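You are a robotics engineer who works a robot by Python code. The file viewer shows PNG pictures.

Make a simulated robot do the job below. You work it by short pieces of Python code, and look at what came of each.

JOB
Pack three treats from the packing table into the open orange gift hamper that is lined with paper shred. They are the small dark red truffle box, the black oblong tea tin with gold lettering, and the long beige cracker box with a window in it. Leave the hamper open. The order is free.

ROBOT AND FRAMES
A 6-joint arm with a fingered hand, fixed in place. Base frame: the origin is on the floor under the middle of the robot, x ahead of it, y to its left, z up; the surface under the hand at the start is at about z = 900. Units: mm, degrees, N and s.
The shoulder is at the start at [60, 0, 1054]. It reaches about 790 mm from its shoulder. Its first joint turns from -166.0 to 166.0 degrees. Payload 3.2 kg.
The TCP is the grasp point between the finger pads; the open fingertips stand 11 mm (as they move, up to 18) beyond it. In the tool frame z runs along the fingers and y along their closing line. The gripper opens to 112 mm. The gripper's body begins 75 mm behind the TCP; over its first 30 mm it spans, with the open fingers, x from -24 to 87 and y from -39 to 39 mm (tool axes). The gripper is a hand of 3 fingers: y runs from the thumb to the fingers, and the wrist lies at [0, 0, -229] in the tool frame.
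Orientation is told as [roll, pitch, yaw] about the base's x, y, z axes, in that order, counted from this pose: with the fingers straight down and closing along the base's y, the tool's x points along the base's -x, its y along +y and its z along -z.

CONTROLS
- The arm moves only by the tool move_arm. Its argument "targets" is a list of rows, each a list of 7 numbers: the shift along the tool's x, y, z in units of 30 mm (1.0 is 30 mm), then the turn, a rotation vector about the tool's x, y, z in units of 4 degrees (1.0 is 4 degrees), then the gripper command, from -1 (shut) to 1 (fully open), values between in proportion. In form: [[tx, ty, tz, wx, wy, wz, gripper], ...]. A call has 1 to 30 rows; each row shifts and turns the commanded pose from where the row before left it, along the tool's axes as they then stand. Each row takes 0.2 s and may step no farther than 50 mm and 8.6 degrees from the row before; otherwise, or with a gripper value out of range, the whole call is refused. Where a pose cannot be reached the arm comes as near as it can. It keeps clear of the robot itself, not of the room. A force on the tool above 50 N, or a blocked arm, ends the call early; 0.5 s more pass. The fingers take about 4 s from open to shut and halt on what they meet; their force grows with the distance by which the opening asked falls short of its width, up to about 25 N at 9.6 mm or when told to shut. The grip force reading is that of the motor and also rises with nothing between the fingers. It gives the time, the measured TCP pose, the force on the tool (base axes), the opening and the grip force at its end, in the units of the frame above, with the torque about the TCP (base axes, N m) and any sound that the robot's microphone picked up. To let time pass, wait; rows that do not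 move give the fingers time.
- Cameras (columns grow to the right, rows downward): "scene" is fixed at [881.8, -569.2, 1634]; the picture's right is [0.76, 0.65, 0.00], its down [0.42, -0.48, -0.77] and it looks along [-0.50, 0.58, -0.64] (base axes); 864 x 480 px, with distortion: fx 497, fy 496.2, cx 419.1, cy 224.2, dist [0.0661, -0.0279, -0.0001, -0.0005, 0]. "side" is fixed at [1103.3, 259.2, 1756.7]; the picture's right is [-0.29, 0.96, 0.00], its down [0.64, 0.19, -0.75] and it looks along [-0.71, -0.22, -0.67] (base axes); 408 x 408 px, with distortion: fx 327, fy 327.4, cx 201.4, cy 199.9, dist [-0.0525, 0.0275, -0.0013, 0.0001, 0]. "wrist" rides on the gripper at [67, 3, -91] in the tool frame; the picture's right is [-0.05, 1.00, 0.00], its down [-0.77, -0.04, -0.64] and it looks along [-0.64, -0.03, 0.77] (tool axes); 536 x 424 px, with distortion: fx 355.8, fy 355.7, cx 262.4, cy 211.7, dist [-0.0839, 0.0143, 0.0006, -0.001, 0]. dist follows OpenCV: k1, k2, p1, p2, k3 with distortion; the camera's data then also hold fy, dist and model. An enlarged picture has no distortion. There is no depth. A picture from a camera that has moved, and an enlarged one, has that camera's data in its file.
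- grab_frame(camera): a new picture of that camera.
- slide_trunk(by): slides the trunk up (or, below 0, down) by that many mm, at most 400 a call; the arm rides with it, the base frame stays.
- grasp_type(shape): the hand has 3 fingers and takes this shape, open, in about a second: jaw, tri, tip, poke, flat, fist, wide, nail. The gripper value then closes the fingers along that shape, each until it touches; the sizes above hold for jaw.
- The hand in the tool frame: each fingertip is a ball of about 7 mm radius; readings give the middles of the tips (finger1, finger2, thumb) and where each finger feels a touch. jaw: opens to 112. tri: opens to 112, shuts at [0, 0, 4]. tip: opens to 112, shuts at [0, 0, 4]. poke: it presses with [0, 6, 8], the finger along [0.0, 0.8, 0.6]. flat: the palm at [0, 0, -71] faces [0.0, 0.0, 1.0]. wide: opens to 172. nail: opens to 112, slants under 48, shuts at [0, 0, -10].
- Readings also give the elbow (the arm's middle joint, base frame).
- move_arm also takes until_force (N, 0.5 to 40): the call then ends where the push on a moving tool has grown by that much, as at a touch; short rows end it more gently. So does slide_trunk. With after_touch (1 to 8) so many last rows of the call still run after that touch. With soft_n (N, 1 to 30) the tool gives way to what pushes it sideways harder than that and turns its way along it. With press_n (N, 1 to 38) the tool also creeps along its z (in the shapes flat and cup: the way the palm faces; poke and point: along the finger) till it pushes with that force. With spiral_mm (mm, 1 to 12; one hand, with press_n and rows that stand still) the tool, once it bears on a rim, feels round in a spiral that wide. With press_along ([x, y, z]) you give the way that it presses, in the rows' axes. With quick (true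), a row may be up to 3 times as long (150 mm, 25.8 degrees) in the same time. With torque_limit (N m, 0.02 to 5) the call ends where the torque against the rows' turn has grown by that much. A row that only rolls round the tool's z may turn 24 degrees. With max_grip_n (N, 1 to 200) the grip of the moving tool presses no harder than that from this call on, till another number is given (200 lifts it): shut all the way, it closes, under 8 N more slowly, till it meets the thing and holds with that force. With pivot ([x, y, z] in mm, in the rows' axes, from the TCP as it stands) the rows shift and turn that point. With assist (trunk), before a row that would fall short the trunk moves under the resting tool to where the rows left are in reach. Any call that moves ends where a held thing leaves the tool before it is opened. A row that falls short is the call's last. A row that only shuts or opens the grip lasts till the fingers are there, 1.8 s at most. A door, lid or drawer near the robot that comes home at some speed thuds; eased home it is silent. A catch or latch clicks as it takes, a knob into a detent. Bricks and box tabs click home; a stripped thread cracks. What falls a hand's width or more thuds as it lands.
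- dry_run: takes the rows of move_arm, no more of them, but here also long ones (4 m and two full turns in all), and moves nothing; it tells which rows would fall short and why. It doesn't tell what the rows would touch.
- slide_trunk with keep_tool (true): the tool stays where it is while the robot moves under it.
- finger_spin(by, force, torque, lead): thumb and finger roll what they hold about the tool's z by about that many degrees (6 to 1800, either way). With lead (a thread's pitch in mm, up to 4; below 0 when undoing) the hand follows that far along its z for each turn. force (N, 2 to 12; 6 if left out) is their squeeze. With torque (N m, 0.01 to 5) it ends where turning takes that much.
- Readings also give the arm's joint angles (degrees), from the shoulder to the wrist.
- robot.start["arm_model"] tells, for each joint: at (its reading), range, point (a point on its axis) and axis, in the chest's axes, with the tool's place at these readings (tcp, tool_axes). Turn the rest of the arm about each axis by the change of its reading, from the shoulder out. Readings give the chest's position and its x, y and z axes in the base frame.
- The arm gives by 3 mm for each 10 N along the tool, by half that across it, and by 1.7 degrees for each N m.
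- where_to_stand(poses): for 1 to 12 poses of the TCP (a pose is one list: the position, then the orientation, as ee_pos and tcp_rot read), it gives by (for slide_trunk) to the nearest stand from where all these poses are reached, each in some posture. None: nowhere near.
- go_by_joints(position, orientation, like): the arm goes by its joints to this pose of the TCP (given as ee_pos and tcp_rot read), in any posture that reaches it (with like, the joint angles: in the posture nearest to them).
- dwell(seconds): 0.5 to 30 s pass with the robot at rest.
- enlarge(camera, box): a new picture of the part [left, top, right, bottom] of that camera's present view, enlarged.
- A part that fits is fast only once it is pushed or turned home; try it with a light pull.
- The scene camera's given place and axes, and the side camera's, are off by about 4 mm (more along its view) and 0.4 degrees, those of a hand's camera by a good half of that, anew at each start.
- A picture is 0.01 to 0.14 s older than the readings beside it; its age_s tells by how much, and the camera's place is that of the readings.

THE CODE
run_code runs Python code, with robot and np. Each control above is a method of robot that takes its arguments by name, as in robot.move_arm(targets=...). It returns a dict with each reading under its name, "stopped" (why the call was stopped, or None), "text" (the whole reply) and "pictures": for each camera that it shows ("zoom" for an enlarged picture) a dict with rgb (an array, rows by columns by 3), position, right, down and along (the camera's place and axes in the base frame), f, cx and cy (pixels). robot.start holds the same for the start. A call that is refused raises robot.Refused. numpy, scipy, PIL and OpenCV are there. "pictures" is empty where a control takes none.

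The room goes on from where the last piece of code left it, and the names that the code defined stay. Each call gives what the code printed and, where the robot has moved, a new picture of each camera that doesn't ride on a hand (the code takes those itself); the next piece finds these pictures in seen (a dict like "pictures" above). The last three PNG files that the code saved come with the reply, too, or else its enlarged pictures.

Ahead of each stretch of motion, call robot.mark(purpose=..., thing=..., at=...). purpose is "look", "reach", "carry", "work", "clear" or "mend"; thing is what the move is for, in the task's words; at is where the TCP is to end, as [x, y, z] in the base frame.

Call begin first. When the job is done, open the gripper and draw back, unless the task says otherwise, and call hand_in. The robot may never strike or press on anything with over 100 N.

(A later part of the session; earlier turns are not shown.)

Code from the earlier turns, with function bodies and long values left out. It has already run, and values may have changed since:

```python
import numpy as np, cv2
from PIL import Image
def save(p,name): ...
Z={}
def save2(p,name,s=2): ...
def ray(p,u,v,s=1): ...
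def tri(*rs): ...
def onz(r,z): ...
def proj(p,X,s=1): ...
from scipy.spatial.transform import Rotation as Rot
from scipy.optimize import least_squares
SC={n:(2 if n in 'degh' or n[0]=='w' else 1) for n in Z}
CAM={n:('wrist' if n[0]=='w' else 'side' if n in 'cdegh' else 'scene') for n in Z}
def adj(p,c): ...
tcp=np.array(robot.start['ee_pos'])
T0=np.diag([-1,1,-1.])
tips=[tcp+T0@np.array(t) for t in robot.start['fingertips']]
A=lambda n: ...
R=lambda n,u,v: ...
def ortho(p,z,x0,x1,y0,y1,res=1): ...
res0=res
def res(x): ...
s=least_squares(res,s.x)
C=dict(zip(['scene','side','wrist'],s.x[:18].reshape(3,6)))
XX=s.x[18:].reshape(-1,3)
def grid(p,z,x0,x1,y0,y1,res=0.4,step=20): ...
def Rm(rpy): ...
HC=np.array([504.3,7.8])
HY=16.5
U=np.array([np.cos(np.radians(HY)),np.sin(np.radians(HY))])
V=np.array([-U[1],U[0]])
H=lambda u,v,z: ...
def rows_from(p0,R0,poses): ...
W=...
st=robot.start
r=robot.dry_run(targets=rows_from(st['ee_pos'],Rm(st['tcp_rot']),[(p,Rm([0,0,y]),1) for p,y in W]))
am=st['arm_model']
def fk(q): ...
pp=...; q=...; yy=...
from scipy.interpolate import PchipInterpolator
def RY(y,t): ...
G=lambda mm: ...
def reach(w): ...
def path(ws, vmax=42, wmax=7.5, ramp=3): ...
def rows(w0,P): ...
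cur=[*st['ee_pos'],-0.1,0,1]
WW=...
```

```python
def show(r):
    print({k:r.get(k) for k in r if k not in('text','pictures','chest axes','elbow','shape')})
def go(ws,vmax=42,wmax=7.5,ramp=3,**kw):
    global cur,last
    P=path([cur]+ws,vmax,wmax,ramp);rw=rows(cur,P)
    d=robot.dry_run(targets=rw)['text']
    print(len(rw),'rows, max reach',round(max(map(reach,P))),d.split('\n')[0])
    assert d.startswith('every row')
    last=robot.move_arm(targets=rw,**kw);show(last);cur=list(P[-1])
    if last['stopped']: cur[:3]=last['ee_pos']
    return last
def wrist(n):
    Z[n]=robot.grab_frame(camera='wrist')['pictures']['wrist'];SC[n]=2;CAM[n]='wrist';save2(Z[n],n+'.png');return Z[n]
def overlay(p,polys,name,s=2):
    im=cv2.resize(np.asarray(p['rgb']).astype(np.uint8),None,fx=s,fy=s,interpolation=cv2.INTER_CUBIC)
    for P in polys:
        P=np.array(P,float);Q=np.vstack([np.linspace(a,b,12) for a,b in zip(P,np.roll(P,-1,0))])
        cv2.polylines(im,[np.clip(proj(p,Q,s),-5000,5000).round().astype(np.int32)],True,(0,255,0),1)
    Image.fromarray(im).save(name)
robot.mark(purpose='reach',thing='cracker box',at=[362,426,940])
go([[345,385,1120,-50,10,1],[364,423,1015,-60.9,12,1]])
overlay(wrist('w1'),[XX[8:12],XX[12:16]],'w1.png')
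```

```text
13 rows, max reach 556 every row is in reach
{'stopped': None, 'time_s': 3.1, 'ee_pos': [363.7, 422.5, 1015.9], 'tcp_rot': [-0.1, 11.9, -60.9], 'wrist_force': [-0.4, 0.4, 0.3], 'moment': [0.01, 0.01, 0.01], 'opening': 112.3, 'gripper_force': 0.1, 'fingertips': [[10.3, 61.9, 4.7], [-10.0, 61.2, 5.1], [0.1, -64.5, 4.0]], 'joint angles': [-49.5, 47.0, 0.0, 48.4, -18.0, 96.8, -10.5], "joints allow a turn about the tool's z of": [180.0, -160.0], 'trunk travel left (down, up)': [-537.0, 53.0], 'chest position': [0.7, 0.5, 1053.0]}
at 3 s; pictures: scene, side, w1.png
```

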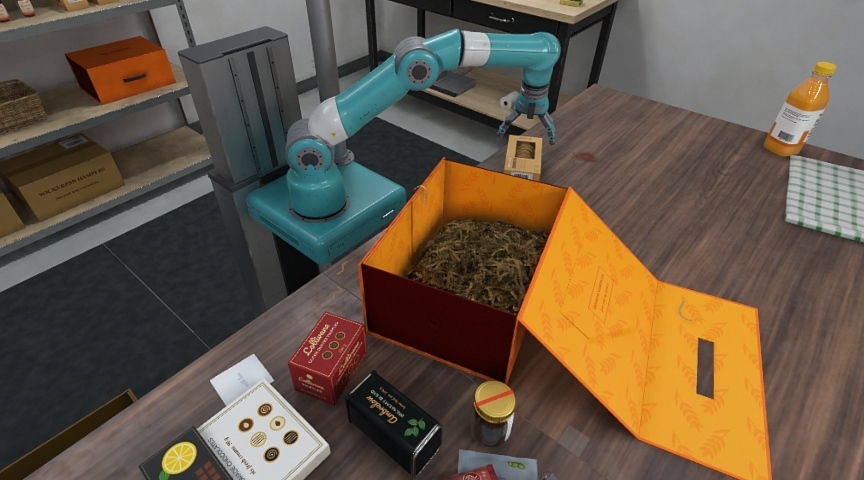

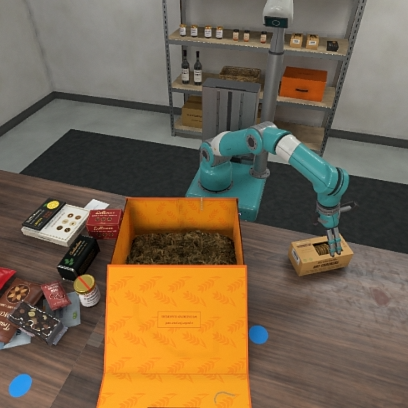

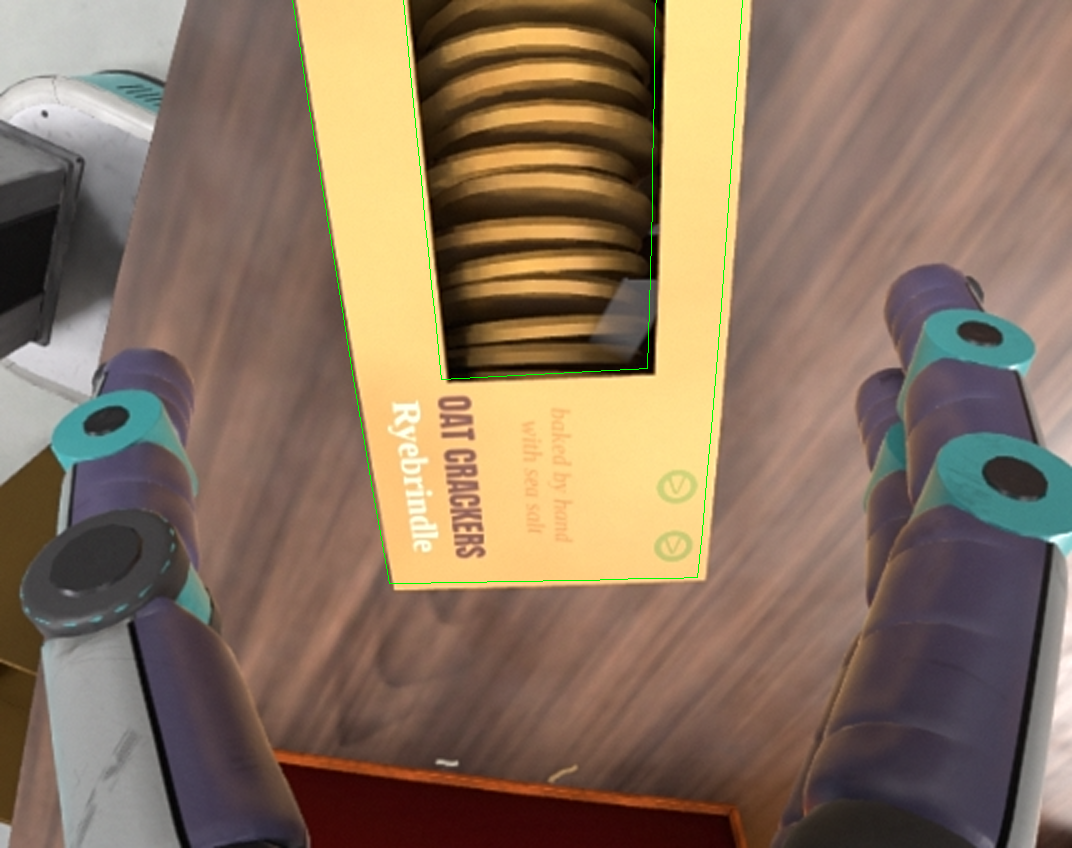

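```python
def grip(g,n=1,**kw):
    global last
    last=robot.move_arm(targets=[[0,0,0,0,0,0,g]]*n,**kw);cur[5]=g;show(last);return last
go([[364,426.7,940,-60.9,12,1]],vmax=30,ramp=2)
grip(-1,max_grip_n=14)
wrist('w2')
r=robot.enlarge(camera='scene',box=[480,90,580,190]);save(r['pictures']['zoom'],'z.png')
```

```text
5 rows, max reach 533 every row is in reach
{'stopped': None, 'time_s': 4.6, 'ee_pos': [364.7, 426.5, 940.8], 'tcp_rot': [-0.1, 11.9, -60.9], 'wrist_force': [-0.1, 0.2, -0.2], 'moment': [-0.05, 0.01, 0.0], 'opening': 112.3, 'gripper_force': 0.0, 'fingertips': [[10.3, 61.9, 4.7], [-10.0, 61.2, 5.1], [0.1, -64.5, 4.0]], 'joint angles': [-49.5, 49.8, 0.0, 59.5, -10.3, 79.3, -6.5], "joints allow a turn about the tool's z of": [180.0, -160.0], 'trunk travel left (down, up)': [-537.0, 53.0], 'chest position': [0.8, 0.6, 1052.9]}
{'stopped': None, 'time_s': 6.7, 'ee_pos': [364.7, 426.5, 941.0], 'tcp_rot': [0.1, 11.9, -60.7], 'wrist_force': [0.5, -0.7, 0.3], 'mean force': [-0.09, -0.14, 0.1], 'moment': [0.01, -0.03, -0.01], 'opening': 81.2, 'gripper_force': 13.8, 'fingertips': [[10.5, 45.5, 4.5], [-9.8, 46.1, 6.2], [0.3, -47.7, 4.1]], 'touch': [[9.9, 42.0, 4.6], [-9.0, 42.3, 4.4], [0.4, -43.3, 4.3]], 'joint angles': [-49.6, 49.7, 0.0, 59.7, -10.3, 79.1, -6.5], "joints allow a turn about the tool's z of": [180.0, -160.0], 'trunk travel left (down, up)': [-537.0, 53.0], 'chest position': [0.8, 0.6, 1052.9]}
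at 7 s; pictures: scene, side, w2.png, z.png
```

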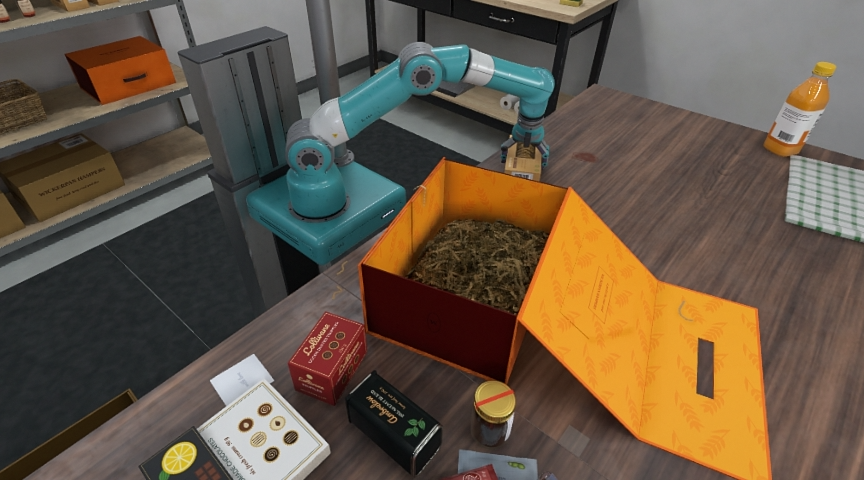

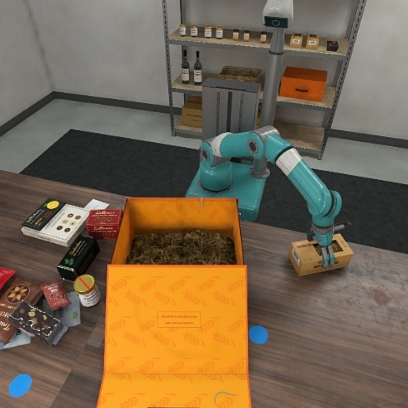

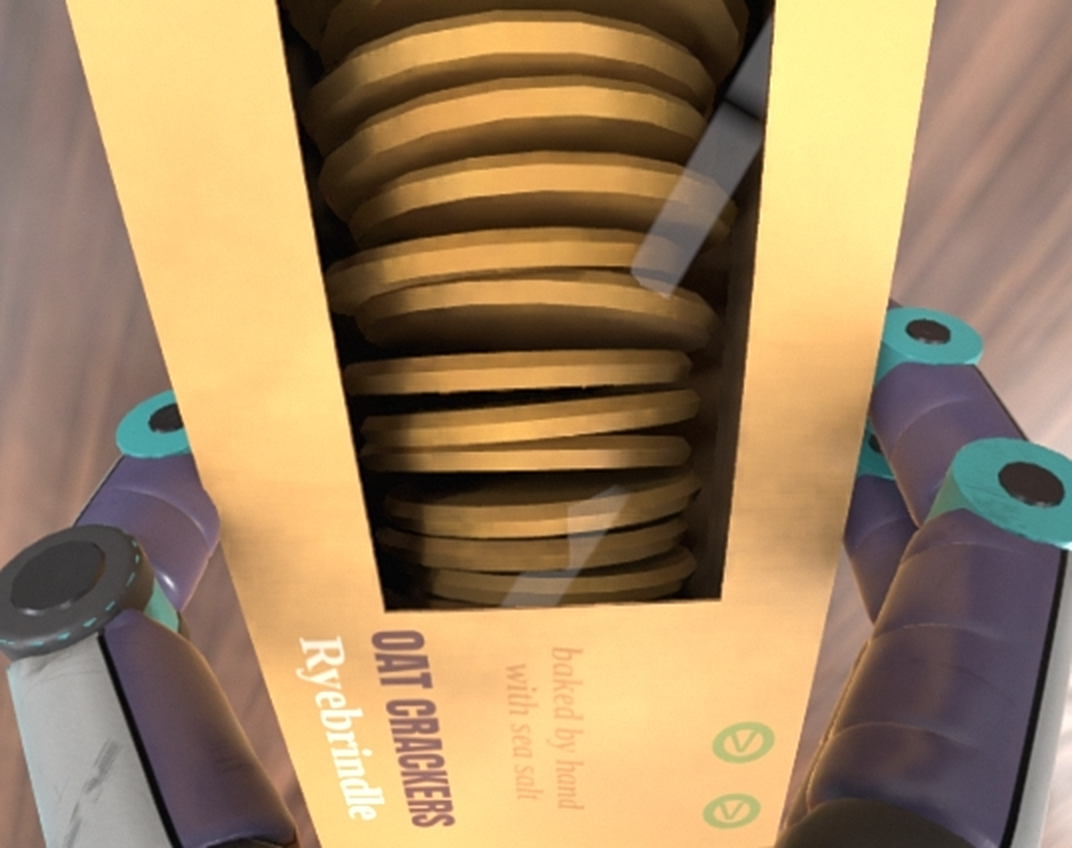

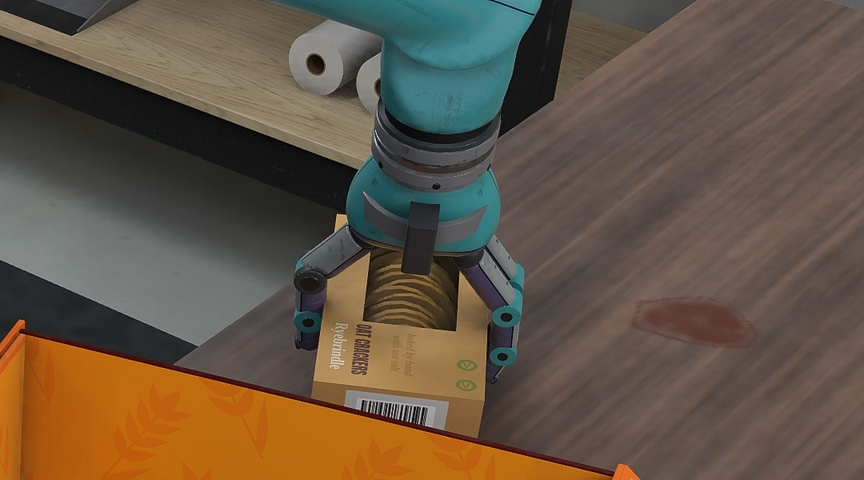

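```python
def toH(P):
    P=np.atleast_2d(P);return np.c_[(P[:,:2]-HC)@U,(P[:,:2]-HC)@V,P[:,2]]
def boxpts(lo,hi,n=7): return np.stack(np.meshgrid(*[np.linspace(a,b,n) for a,b in zip(lo,hi)]),-1).reshape(-1,3)
def held(L,Wd,Ht,gz,tilt): # item points in the tool frame
    return boxpts([-L/2,-Wd/2,gz-Ht],[L/2,Wd/2,gz],11)@Rot.from_euler('y',tilt,degrees=True).as_matrix()
HAND=np.vstack([boxpts([-20,-66,-45],[20,66,11]),boxpts([-24,-39,-116],[24,39,-70]),boxpts([-44,-8,-116],[-24,8,-87],3),boxpts([24,-22,-112],[87,25,-72]),boxpts([-40,-40,-229],[40,40,-116])])
def walldist(P):
    h=toH(P);du=np.abs(h[:,0])-128;dv=np.abs(h[:,1])-176
    d=np.where((du<0)&(dv<0),-np.maximum(du,dv),np.hypot(np.maximum(du,0),np.maximum(dv,0)))
    return np.hypot(np.maximum(d-4,0),np.maximum(h[:,2]-1073,0)).min()
def check(ws,item=None,**kw):
    P=np.vstack([cur,path([cur]+ws,**kw)]);P=np.vstack([np.linspace(a,b,3)[1:] for a,b in zip(P,P[1:])])
    print('hand',[int(walldist(HAND@RY(w[3],w[4]).T+w[:3])) for w in P])
    if item is not None: print('item',[int(walldist(item@RY(w[3],w[4]).T+w[:3])) for w in P])
    print('reach',round(max(map(reach,P))),len(P)//2)
    return min(walldist((HAND if item is None else np.vstack([HAND,item]))@RY(w[3],w[4]).T+w[:3]) for w in P)
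CR=held(173,87,64,41,12)
ws=[[366,420,1005,-63,12,-1],[410,295,1142,-105,12,-1],[*H(0,88,1138),-163.5,12,-1]]
assert check(ws,CR)>18
robot.mark(purpose='carry',thing='cracker box',at=H(0,88,990))
go(ws)
wrist('w3')
```

```text
hand [182, 183, 185, 186, 187, 188, 186, 182, 177, 174, 171, 162, 149, 136, 123, 111, 99, 87, 76, 66, 58, 54, 53, 53, 53, 53, 53, 52, 52, 52, 52, 51, 50, 51, 52, 53]
item [167, 167, 166, 165, 162, 160, 153, 146, 138, 125, 111, 98, 84, 72, 61, 52, 43, 36, 30, 27, 27, 27, 27, 27, 27, 27, 27, 26, 26, 26, 25, 25, 30, 37, 42, 44]
reach 534 18
18 rows, max reach 534 every row is in reach
{'stopped': 'stopped in row 7: the held thing left the tool; the commanded pose is now the measured one', 'time_s': 8.4, 'ee_pos': [393.1, 345.9, 1117.2], 'tcp_rot': [0.0, 12.5, -87.7], 'wrist_force': [0.4, 0.7, 0.3], 'moment': [0.02, 0.02, 0.02], 'opening': 51.0, 'gripper_force': 0.1, 'fingertips': [[9.2, 28.0, 4.3], [-10.0, 27.8, 4.7], [0.1, -36.8, 3.7]], 'joint angles': [-41.6, 33.3, 0.0, 51.4, -23.9, 105.7, 6.1], "joints allow a turn about the tool's z of": [160.0, -170.0], 'trunk travel left (down, up)': [-537.0, 53.0], 'chest position': [0.6, 0.1, 1052.9], 'heard': 'thud', 'stopped in row 7': 'the held thing left the tool; the commanded pose is now the measured one'}
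at 9 s; pictures: scene, side, w3.png
```

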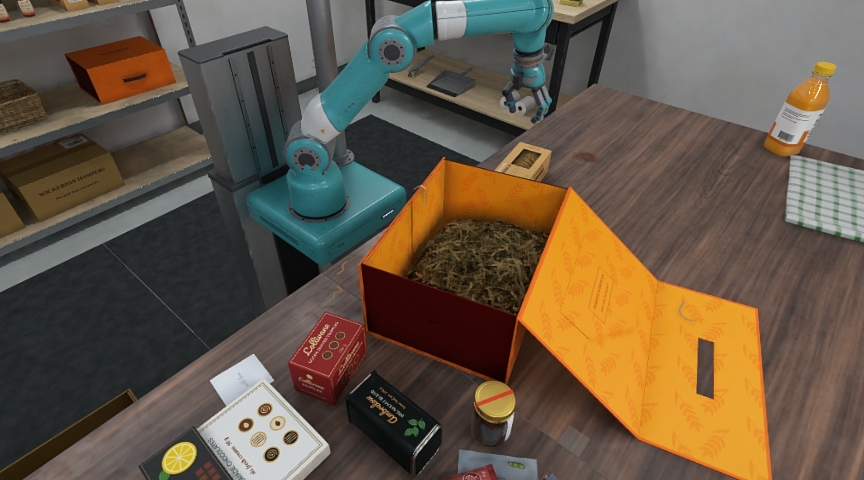

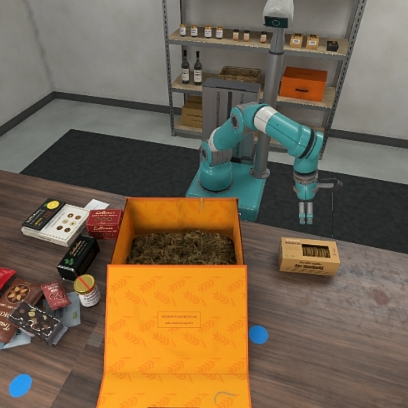

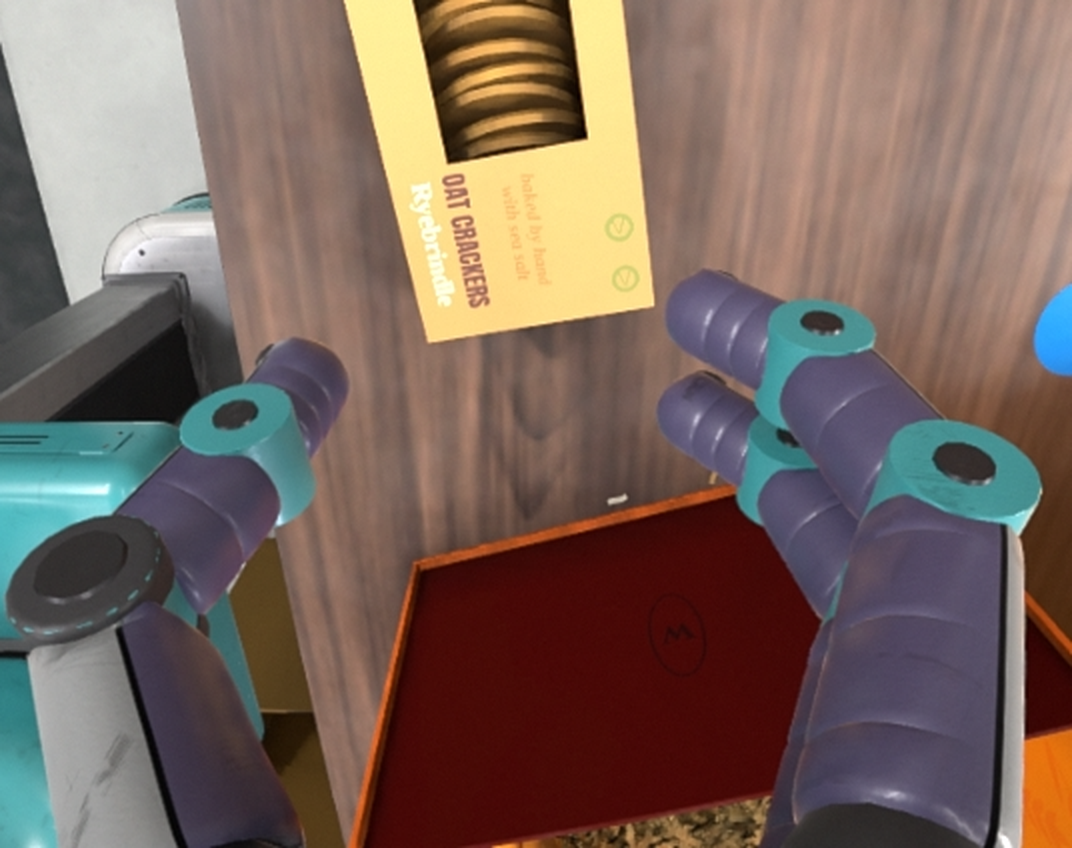

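```python
print(last['text'])
def zoom(n,c,b):
    Z[n]=robot.enlarge(camera=c,box=b)['pictures']['zoom'];SC[n]=1 if c=='scene' else 2;CAM[n]=c;save2(Z[n],n+'.png',SC[n])
zoom('c2','side',[265,215,355,295]);zoom('f2','scene',[480,120,570,190])
def sync(r=None):
    global cur
    r=r or last;y=r['tcp_rot'][2];y+=360*round((cur[3]-y)/360)
    cur=[*r['ee_pos'],y,r['tcp_rot'][1],cur[5]]
cur[3]=-88;sync();print(cur)
print([onz(R('w3',*p),963.3) for p in [(428,343),(653,306),(449,163),(588,139),(345,0),(622,0)]])
print(path([[364,426.7,940,-60.9,12,-1]]+ws)[:8].round(1))
```

```text
time_s: 8.4
ee_pos: [393.1, 345.9, 1117.2]
tcp_rot: [0.0, 12.5, -87.7]
wrist_force: [0.4, 0.7, 0.3]
moment: [0.02, 0.02, 0.02]
opening: 51.0
gripper_force: 0.1
shape: jaw
fingertips: [[9.2, 28.0, 4.3], [-10.0, 27.8, 4.7], [0.1, -36.8, 3.7]]
joint angles: [-41.6, 33.3, 0.0, 51.4, -23.9, 105.7, 6.1]
elbow: [204.8, 132.4, 1282.8]
joints allow a turn about the tool's z of: [160.0, -170.0]
trunk travel left (down, up): [-537.0, 53.0]
chest position: [0.6, 0.1, 1052.9]
chest axes: [[1.0, 0.0, 0.0002], [0.0, 1.0, 0.0003], [-0.0002, -0.0003, 1.0]]
heard: thud
stopped in row 7: the held thing left the tool; the commanded pose is now the measured one
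[393.1, 345.9, 1117.2, -87.7, 12.5, np.float64(-1.0)]
[array([354.2, 297.4, 963.3]), array([439.8, 312. , 963.3]), array([365.7, 363.8, 963.3]), array([413.5, 371.5, 963.3]), array([334.6, 415.1, 963.3]), array([423.3, 414.2, 963.3])]
[[ 3.6410e+02  4.2640e+02  9.5190e+02 -6.1000e+01  1.2000e+01 -1.0000e+00]
 [ 3.6460e+02  4.2440e+02  9.7570e+02 -6.1600e+01  1.2000e+01 -1.0000e+00]
 [ 3.6640e+02  4.1860e+02  1.0110e+03 -6.3400e+01  1.2000e+01 -1.0000e+00]
 [ 3.7170e+02  4.0310e+02  1.0494e+03 -6.8700e+01  1.2000e+01 -1.0000e+00]
 [ 3.7930e+02  3.8180e+02  1.0819e+03 -7.6000e+01  1.2000e+01 -1.0000e+00]
 [ 3.8700e+02  3.6000e+02  1.1064e+03 -8.3500e+01  1.2000e+01 -1.0000e+00]
 [ 3.9490e+02  3.3790e+02  1.1249e+03 -9.1000e+01  1.2000e+01 -1.0000e+00]
 [ 4.0280e+02  3.1540e+02  1.1376e+03 -9.8400e+01  1.2000e+01 -1.0000e+00]]
at 10 s; pictures: c2.png, f2.png
```

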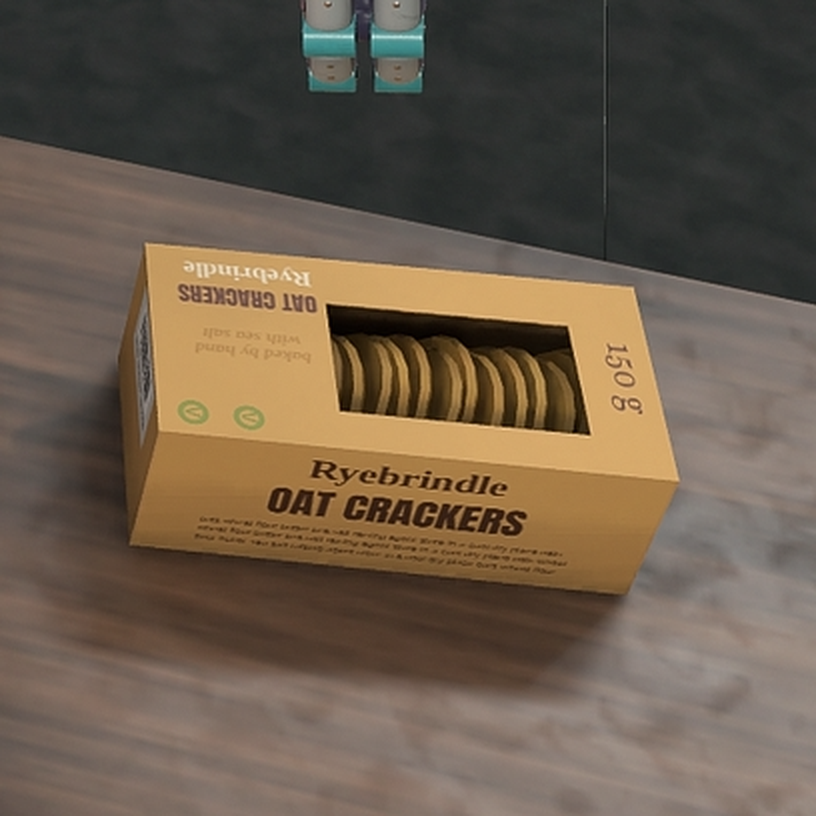

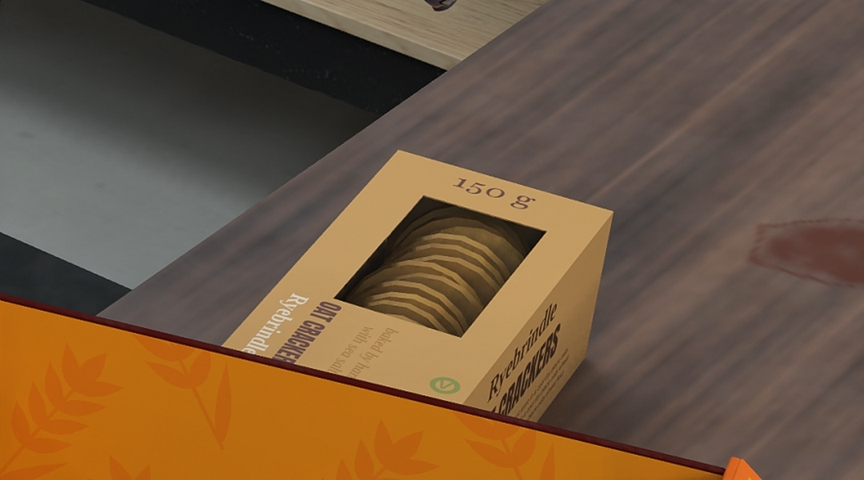

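```python
print([onz(R('c2',*p),963.3) for p in [(146,243),(634,287),(679,481),(159,431)]])
robot.mark(purpose='mend',thing='cracker box',at=[384,390,931])
cur[5]=1
P=np.vstack([path([cur,[384,390,931,-80.6,12,1]],vmax=12.5,ramp=1)])
f=np.clip((cur[2]-P[:,2])/(cur[2]-1000),0,1);f=f*f*(3-2*f)
for k,e in [(0,384),(1,390),(3,-80.6),(4,12)]: P[:,k]=cur[k]+(e-cur[k])*f
print(P[:,2].round())
last=robot.move_arm(targets=rows(cur,P));show(last);cur=list(P[-1])
assert not last['stopped']
wrist('w4')
```

```text
[array([352.4, 297.7, 963.3]), array([323.9, 467.5, 963.3]), array([409.2, 481.5, 963.3]), array([437.7, 311.7, 963.3])]
[1109. 1097. 1085. 1073. 1061. 1048. 1036. 1024. 1012. 1000.  988.  976.
  963.  951.  939.  931.]
{'stopped': None, 'time_s': 13.6, 'ee_pos': [383.1, 390.4, 932.5], 'tcp_rot': [-0.2, 12.1, -81.0], 'wrist_force': [-1.0, -0.9, 2.7], 'moment': [-0.04, 0.02, -0.01], 'opening': 111.0, 'gripper_force': 0.1, 'fingertips': [[11.0, 62.5, 4.1], [-9.0, 62.6, 4.2], [0.4, -64.9, 3.2]], 'touch': [None, None, [-0.5, -43.7, -33.1]], 'joint angles': [-46.0, 43.9, 0.0, 73.0, -6.4, 66.4, 12.9], "joints allow a turn about the tool's z of": [160.0, -180.0], 'trunk travel left (down, up)': [-537.0, 53.0], 'chest position': [0.6, 0.5, 1053.0]}
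at 14 s; pictures: scene, side, w4.png
```

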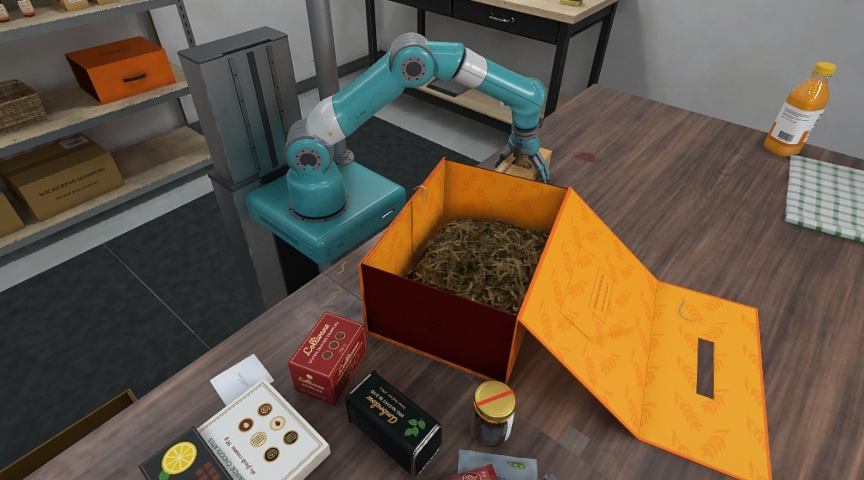

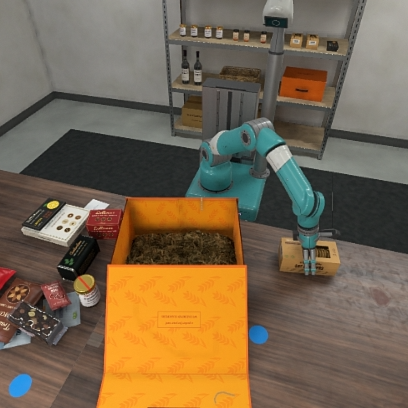

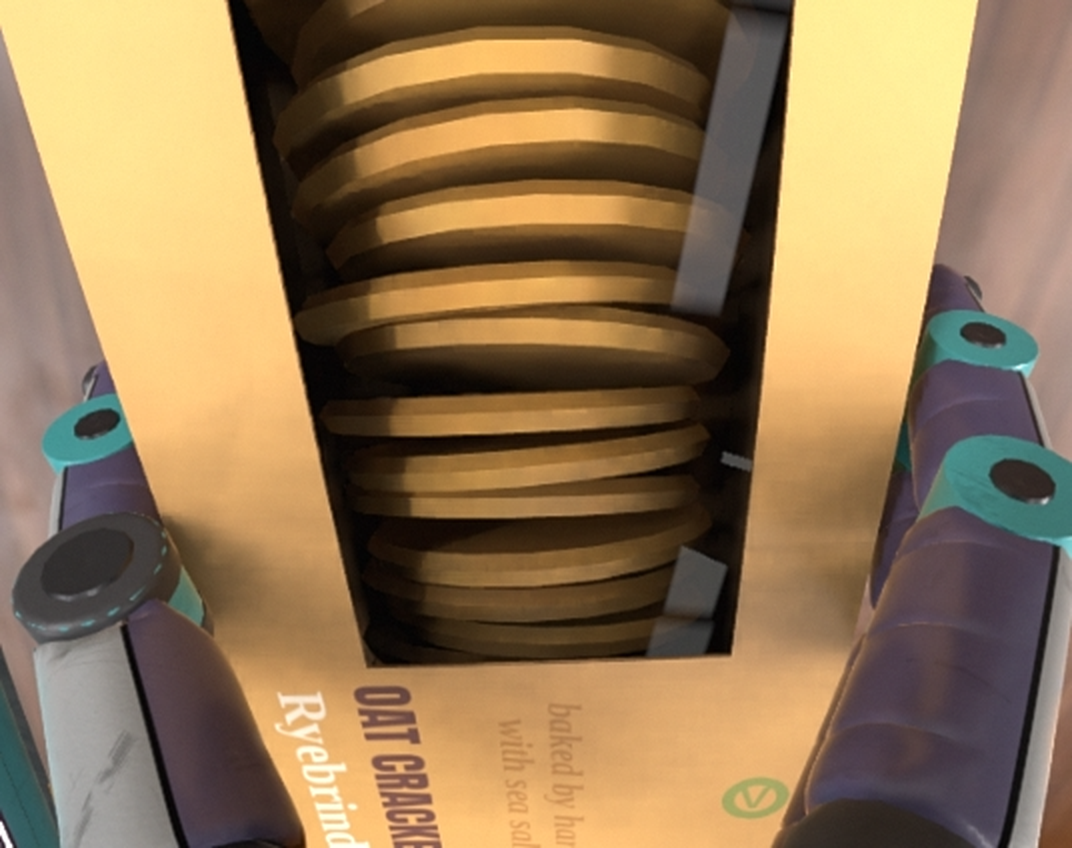

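```python
grip(-1,max_grip_n=200)
wrist('w5');zoom('f3','scene',[480,110,580,200])
```

```text
{'stopped': None, 'time_s': 15.8, 'ee_pos': [384.9, 391.2, 931.2], 'tcp_rot': [0.2, 12.0, -80.5], 'wrist_force': [1.5, -0.5, 0.5], 'mean force': [-0.28, -0.09, 1.04], 'moment': [0.05, -0.1, 0.04], 'opening': 81.1, 'gripper_force': 24.6, 'fingertips': [[10.1, 43.8, 3.9], [-10.4, 44.2, 4.7], [-0.1, -50.0, 5.3]], 'touch': [[9.9, 40.3, 4.1], [-9.7, 40.2, 6.0], [0.4, -43.0, -17.7]], 'joint angles': [-46.0, 43.9, 0.0, 73.1, -6.5, 65.9, 12.8], "joints allow a turn about the tool's z of": [160.0, -180.0], 'trunk travel left (down, up)': [-537.0, 53.0], 'chest position': [0.9, 0.5, 1052.9]}
at 16 s; pictures: scene, side, w5.png, f3.png
```

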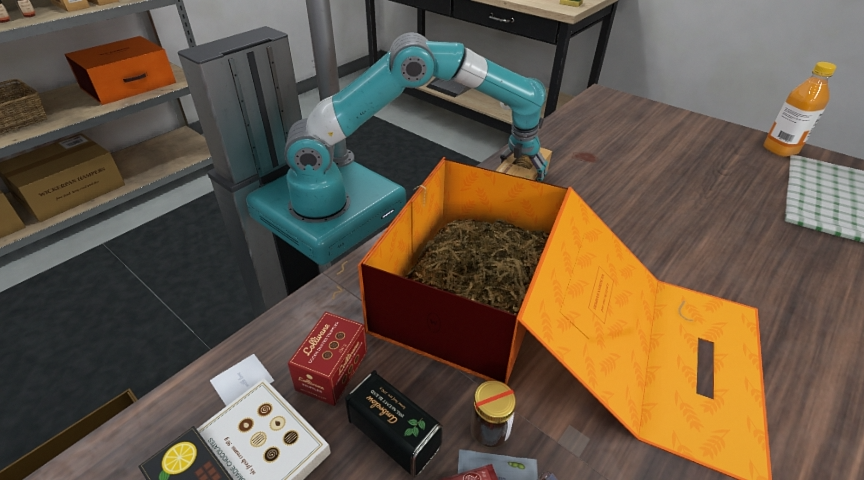

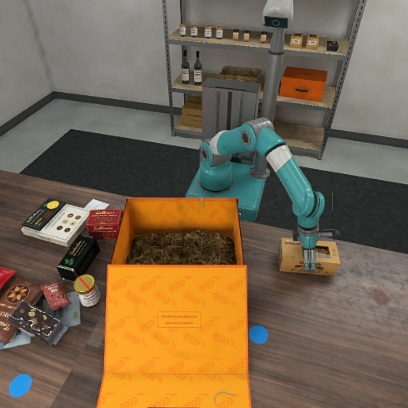

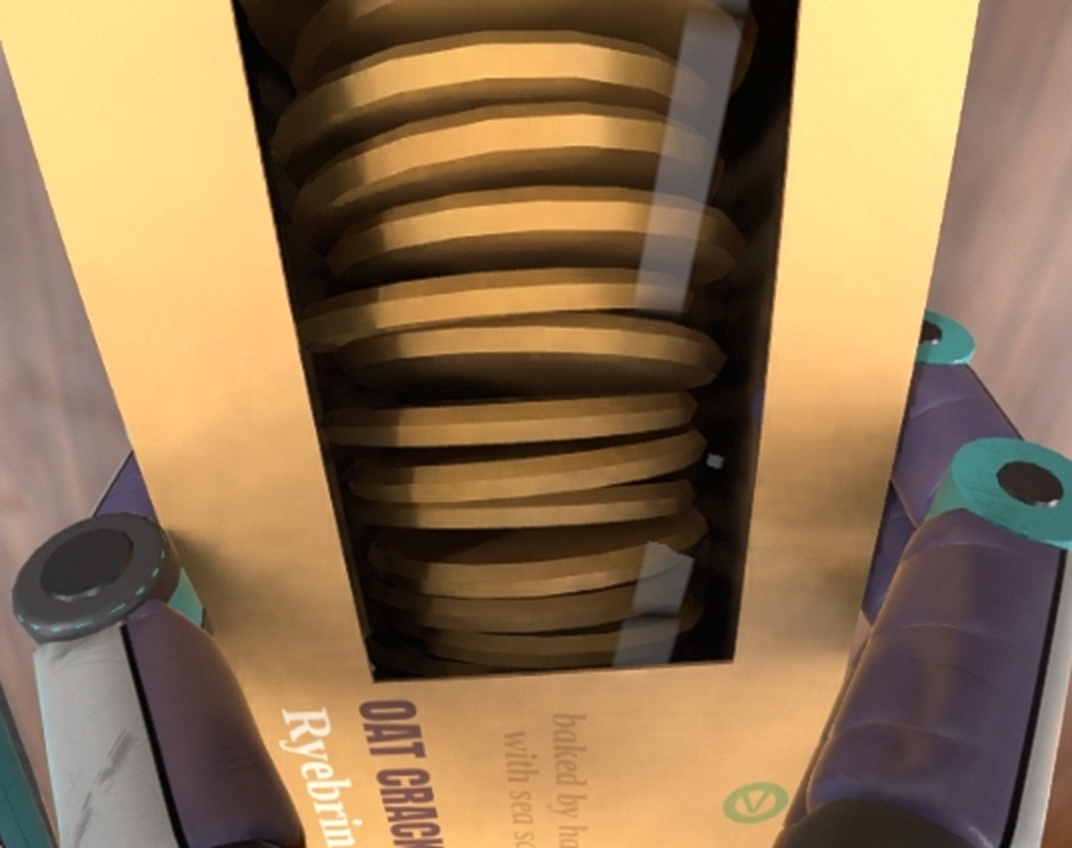

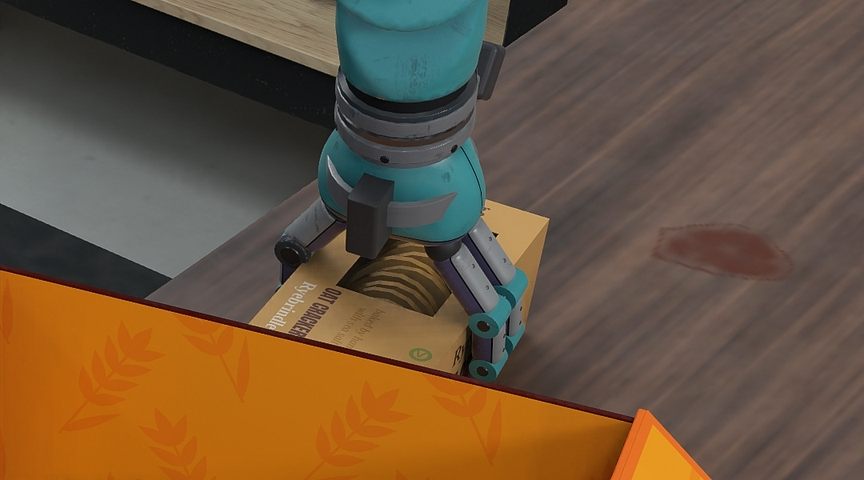

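```python
robot.mark(purpose='carry',thing='cracker box',at=H(0,88,985))
P=path([cur,[384,390,965,-80.6,12,-1]],vmax=9,ramp=1);P=np.vstack([P,P[-1],P[-1]])
last=robot.move_arm(targets=rows(cur,P));show(last);cur=list(P[-1])
wrist('w6');zoom('c3','side',[265,200,355,290])
```

```text
{'stopped': None, 'time_s': 17.3, 'ee_pos': [383.6, 391.6, 965.6], 'tcp_rot': [0.0, 12.0, -80.5], 'wrist_force': [-0.2, -0.1, -1.6], 'mean force': [0.05, 0.02, -1.54], 'moment': [-0.01, -0.01, 0.01], 'opening': 79.7, 'gripper_force': 25.4, 'fingertips': [[10.4, 42.9, 4.6], [-9.8, 42.4, 4.8], [0.2, -50.6, 5.0]], 'touch': [[10.0, 38.6, 4.0], [-9.4, 38.9, 5.0], [-0.3, -43.6, -17.3]], 'joint angles': [-46.0, 41.7, 0.0, 69.8, -9.3, 72.8, 11.7], "joints allow a turn about the tool's z of": [160.0, -180.0], 'trunk travel left (down, up)': [-537.0, 53.0], 'chest position': [0.9, 0.7, 1052.9]}
at 17 s; pictures: scene, side, w6.png, c3.png
```

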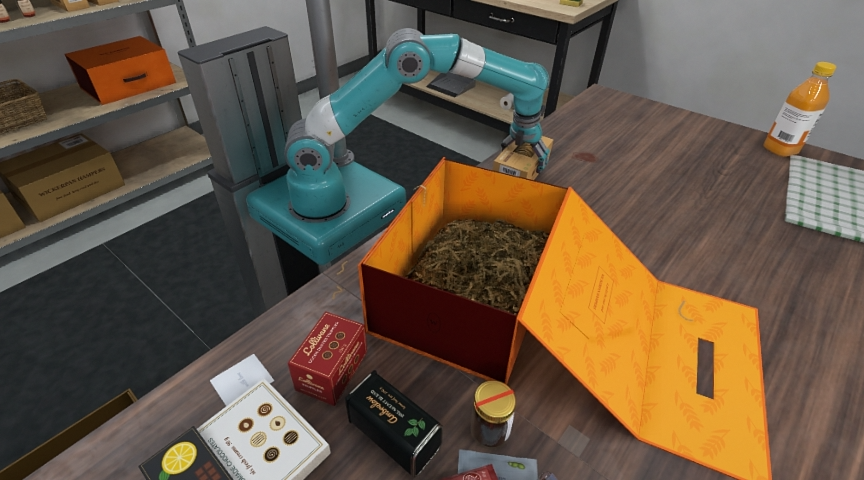

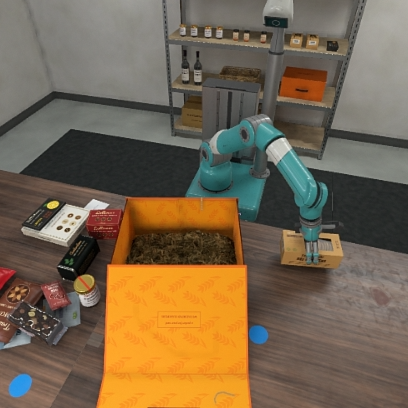

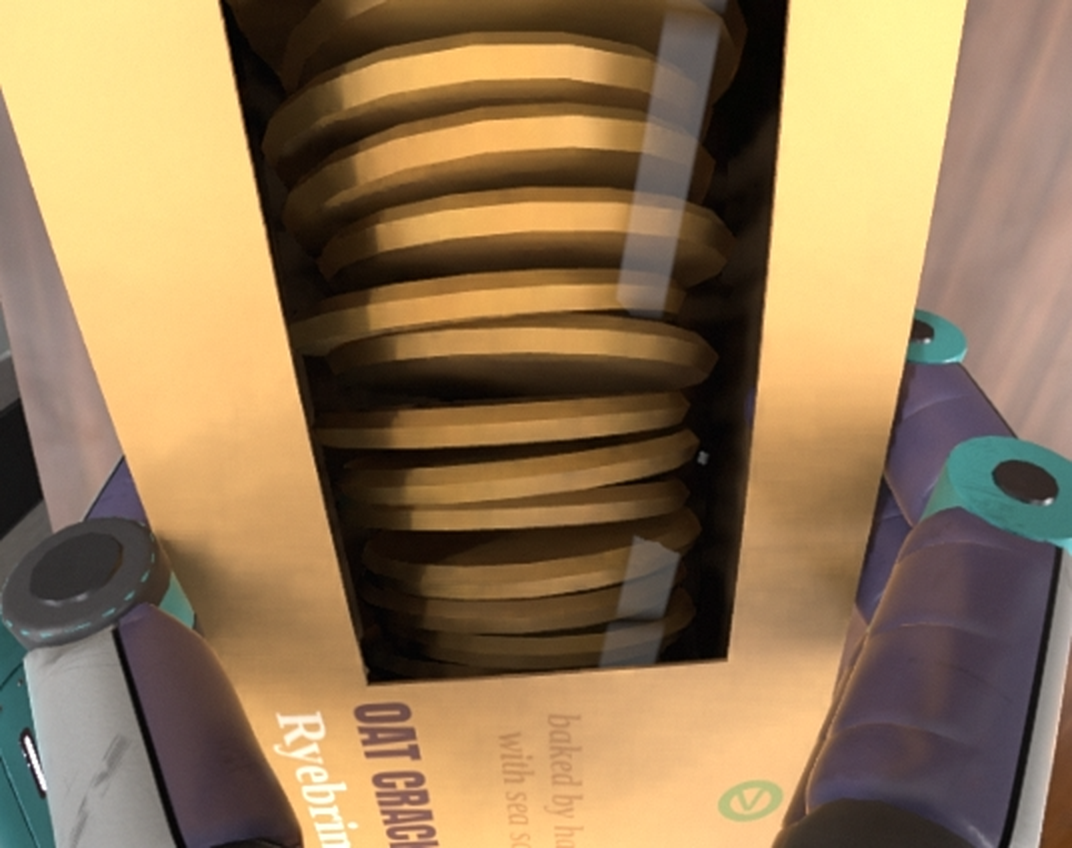

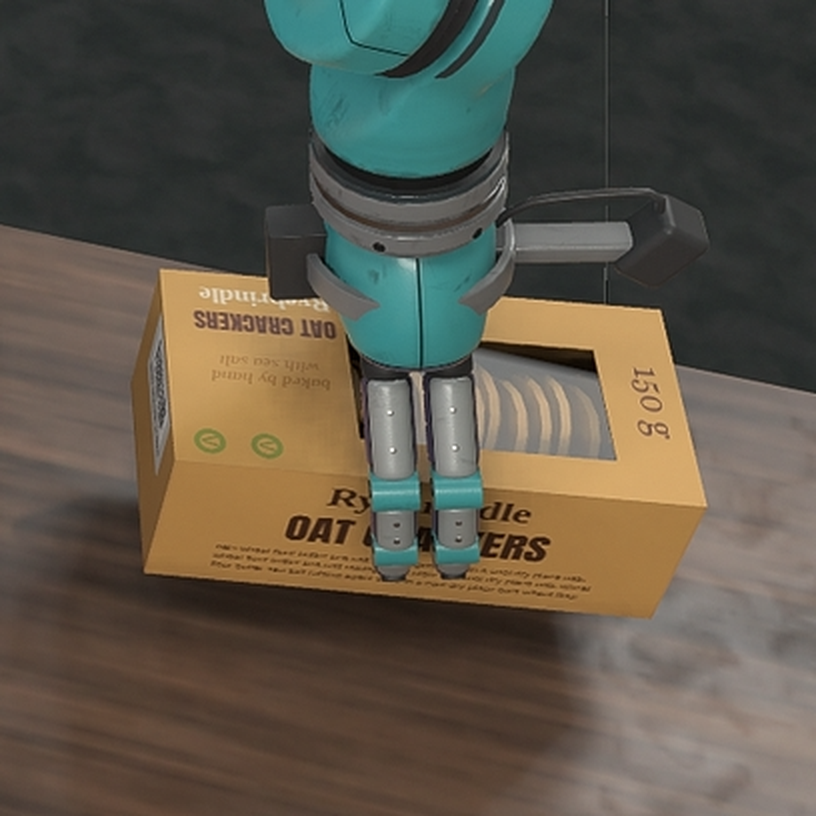

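```python
CR=held(173,87,64,31,12)+[0,-3.5,0]
ws=[[388,375,1035,-86,12,-1],[418,275,1130,-116,12,-1],[*H(0,86,1128),-163.5,12,-1]]
assert check(ws,CR,vmax=26,wmax=5)>18
go(ws,vmax=26,wmax=5)
wrist('w7');zoom('b2','scene',[340,60,620,340])
```

```text
hand [149, 150, 150, 150, 150, 150, 149, 149, 147, 146, 144, 138, 129, 121, 112, 103, 95, 87, 79, 72, 64, 57, 50, 45, 42, 42, 42, 42, 42, 41, 42, 41, 41, 41, 41, 41, 41, 41, 40, 40, 41, 42, 43, 44]
item [129, 129, 128, 126, 124, 122, 117, 113, 107, 101, 94, 87, 78, 70, 62, 54, 47, 41, 36, 32, 28, 26, 25, 25, 25, 25, 25, 25, 25, 25, 25, 25, 25, 25, 25, 25, 25, 24, 24, 28, 33, 39, 42, 44]
reach 514 22
22 rows, max reach 514 every row is in reach
{'stopped': None, 'time_s': 22.0, 'ee_pos': [479.1, 91.3, 1128.3], 'tcp_rot': [0.3, 12.3, -163.4], 'wrist_force': [0.8, -0.5, -2.4], 'moment': [0.01, -0.01, -0.02], 'opening': 80.3, 'gripper_force': 24.9, 'fingertips': [[10.1, 42.6, 5.2], [-9.8, 42.4, 4.8], [-0.2, -51.3, 4.5]], 'touch': [[10.4, 39.3, 5.4], [-10.6, 38.9, 5.1], [0.6, -43.7, -17.6]], 'joint angles': [-11.9, 16.8, 0.0, 75.3, -25.9, 90.1, 58.6], "joints allow a turn about the tool's z of": [110.0, -230.0], 'trunk travel left (down, up)': [-537.0, 53.0], 'chest position': [0.8, 0.5, 1052.9]}
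at 22 s; pictures: scene, side, w7.png, b2.png
```

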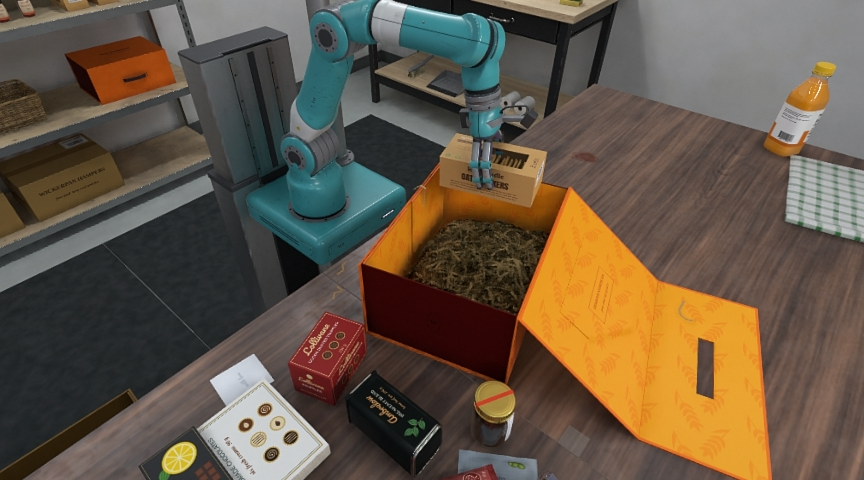

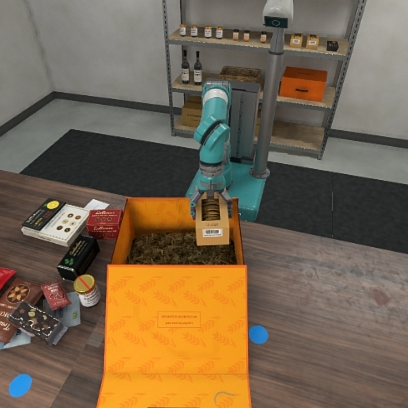

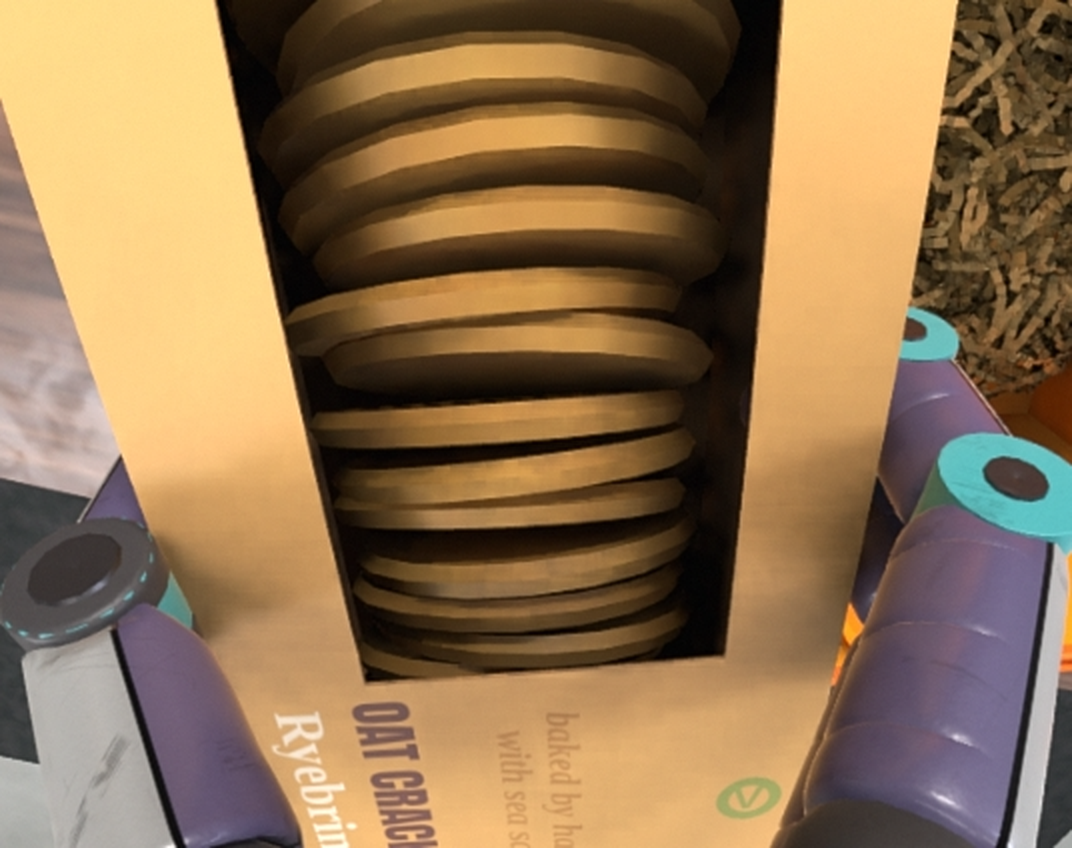

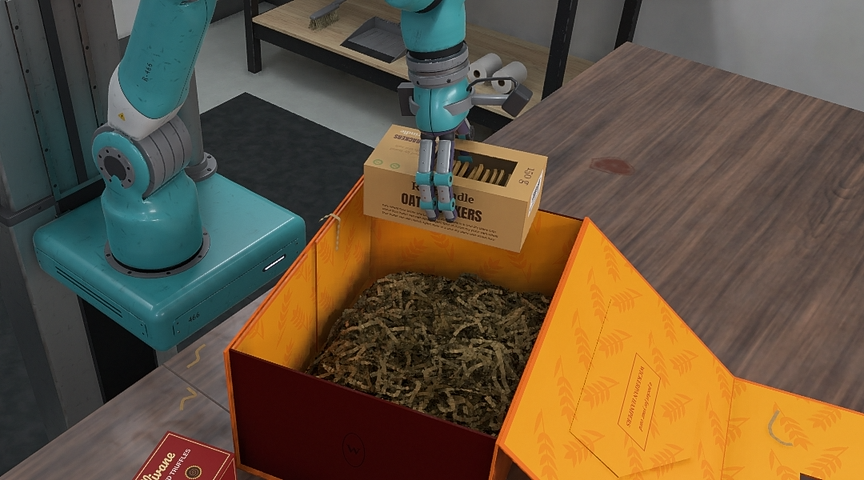

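```python
assert check([[*H(0,86,945),-163.5,12,-1]],CR)>15
go([[*H(0,86,1000),-163.5,12,-1]],vmax=28,ramp=2)
assert not last['stopped']
go([[*H(0,86,945),-163.5,12,-1]],vmax=4,ramp=0.5,until_force=3)
sync()
zoom('b3','scene',[380,120,600,340])
```

```text
hand [39, 34, 25, 20, 19, 19, 19, 19, 19, 19, 19, 19, 19, 19]
item [41, 39, 37, 37, 37, 37, 37, 37, 37, 37, 37, 37, 37, 37]
reach 481 7
7 rows, max reach 479 every row is in reach
{'stopped': None, 'time_s': 23.8, 'ee_pos': [478.3, 91.3, 998.8], 'tcp_rot': [0.5, 12.2, -163.3], 'wrist_force': [-0.4, -0.6, -1.8], 'moment': [-0.02, -0.05, -0.02], 'opening': 80.1, 'gripper_force': 24.9, 'fingertips': [[10.1, 42.6, 5.2], [-9.8, 42.8, 4.7], [-0.5, -51.4, 5.2]], 'touch': [[10.4, 38.3, 5.0], [-9.5, 38.0, 4.8], [0.1, -46.1, -17.6]], 'joint angles': [-12.0, 20.4, 0.0, 98.4, -14.4, 57.2, 69.6], "joints allow a turn about the tool's z of": [100.0, -240.0], 'trunk travel left (down, up)': [-537.0, 53.0], 'chest position': [0.9, 0.6, 1053.0]}
14 rows, max reach 417 every row is in reach
{'stopped': "stopped in row 7: the force on the tool changed by as much as was asked; the commanded pose now lies on the row's line, as far along as the tool got", 'time_s': 25.6, 'ee_pos': [479.7, 91.5, 983.4], 'tcp_rot': [0.3, 12.4, -163.3], 'wrist_force': [-0.6, 0.1, 0.6], 'moment': [0.03, -0.07, 0.02], 'opening': 80.0, 'gripper_force': 25.2, 'fingertips': [[10.1, 42.6, 5.2], [-9.8, 42.8, 4.7], [-0.5, -51.4, 5.2]], 'touch': [[10.2, 37.9, 5.3], [-9.9, 37.8, 4.5], [0.3, -44.4, -17.9]], 'joint angles': [-11.8, 21.8, 0.0, 100.3, -13.0, 53.1, 70.5], "joints allow a turn about the tool's z of": [100.0, -240.0], 'trunk travel left (down, up)': [-537.0, 53.0], 'chest position': [0.7, 0.5, 1052.9], 'stopped in row 7': "the force on the tool changed by as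 much as was asked; the commanded pose now lies on the row's line, as far along as the tool got"}
at 26 s; pictures: scene, side, b3.png
```

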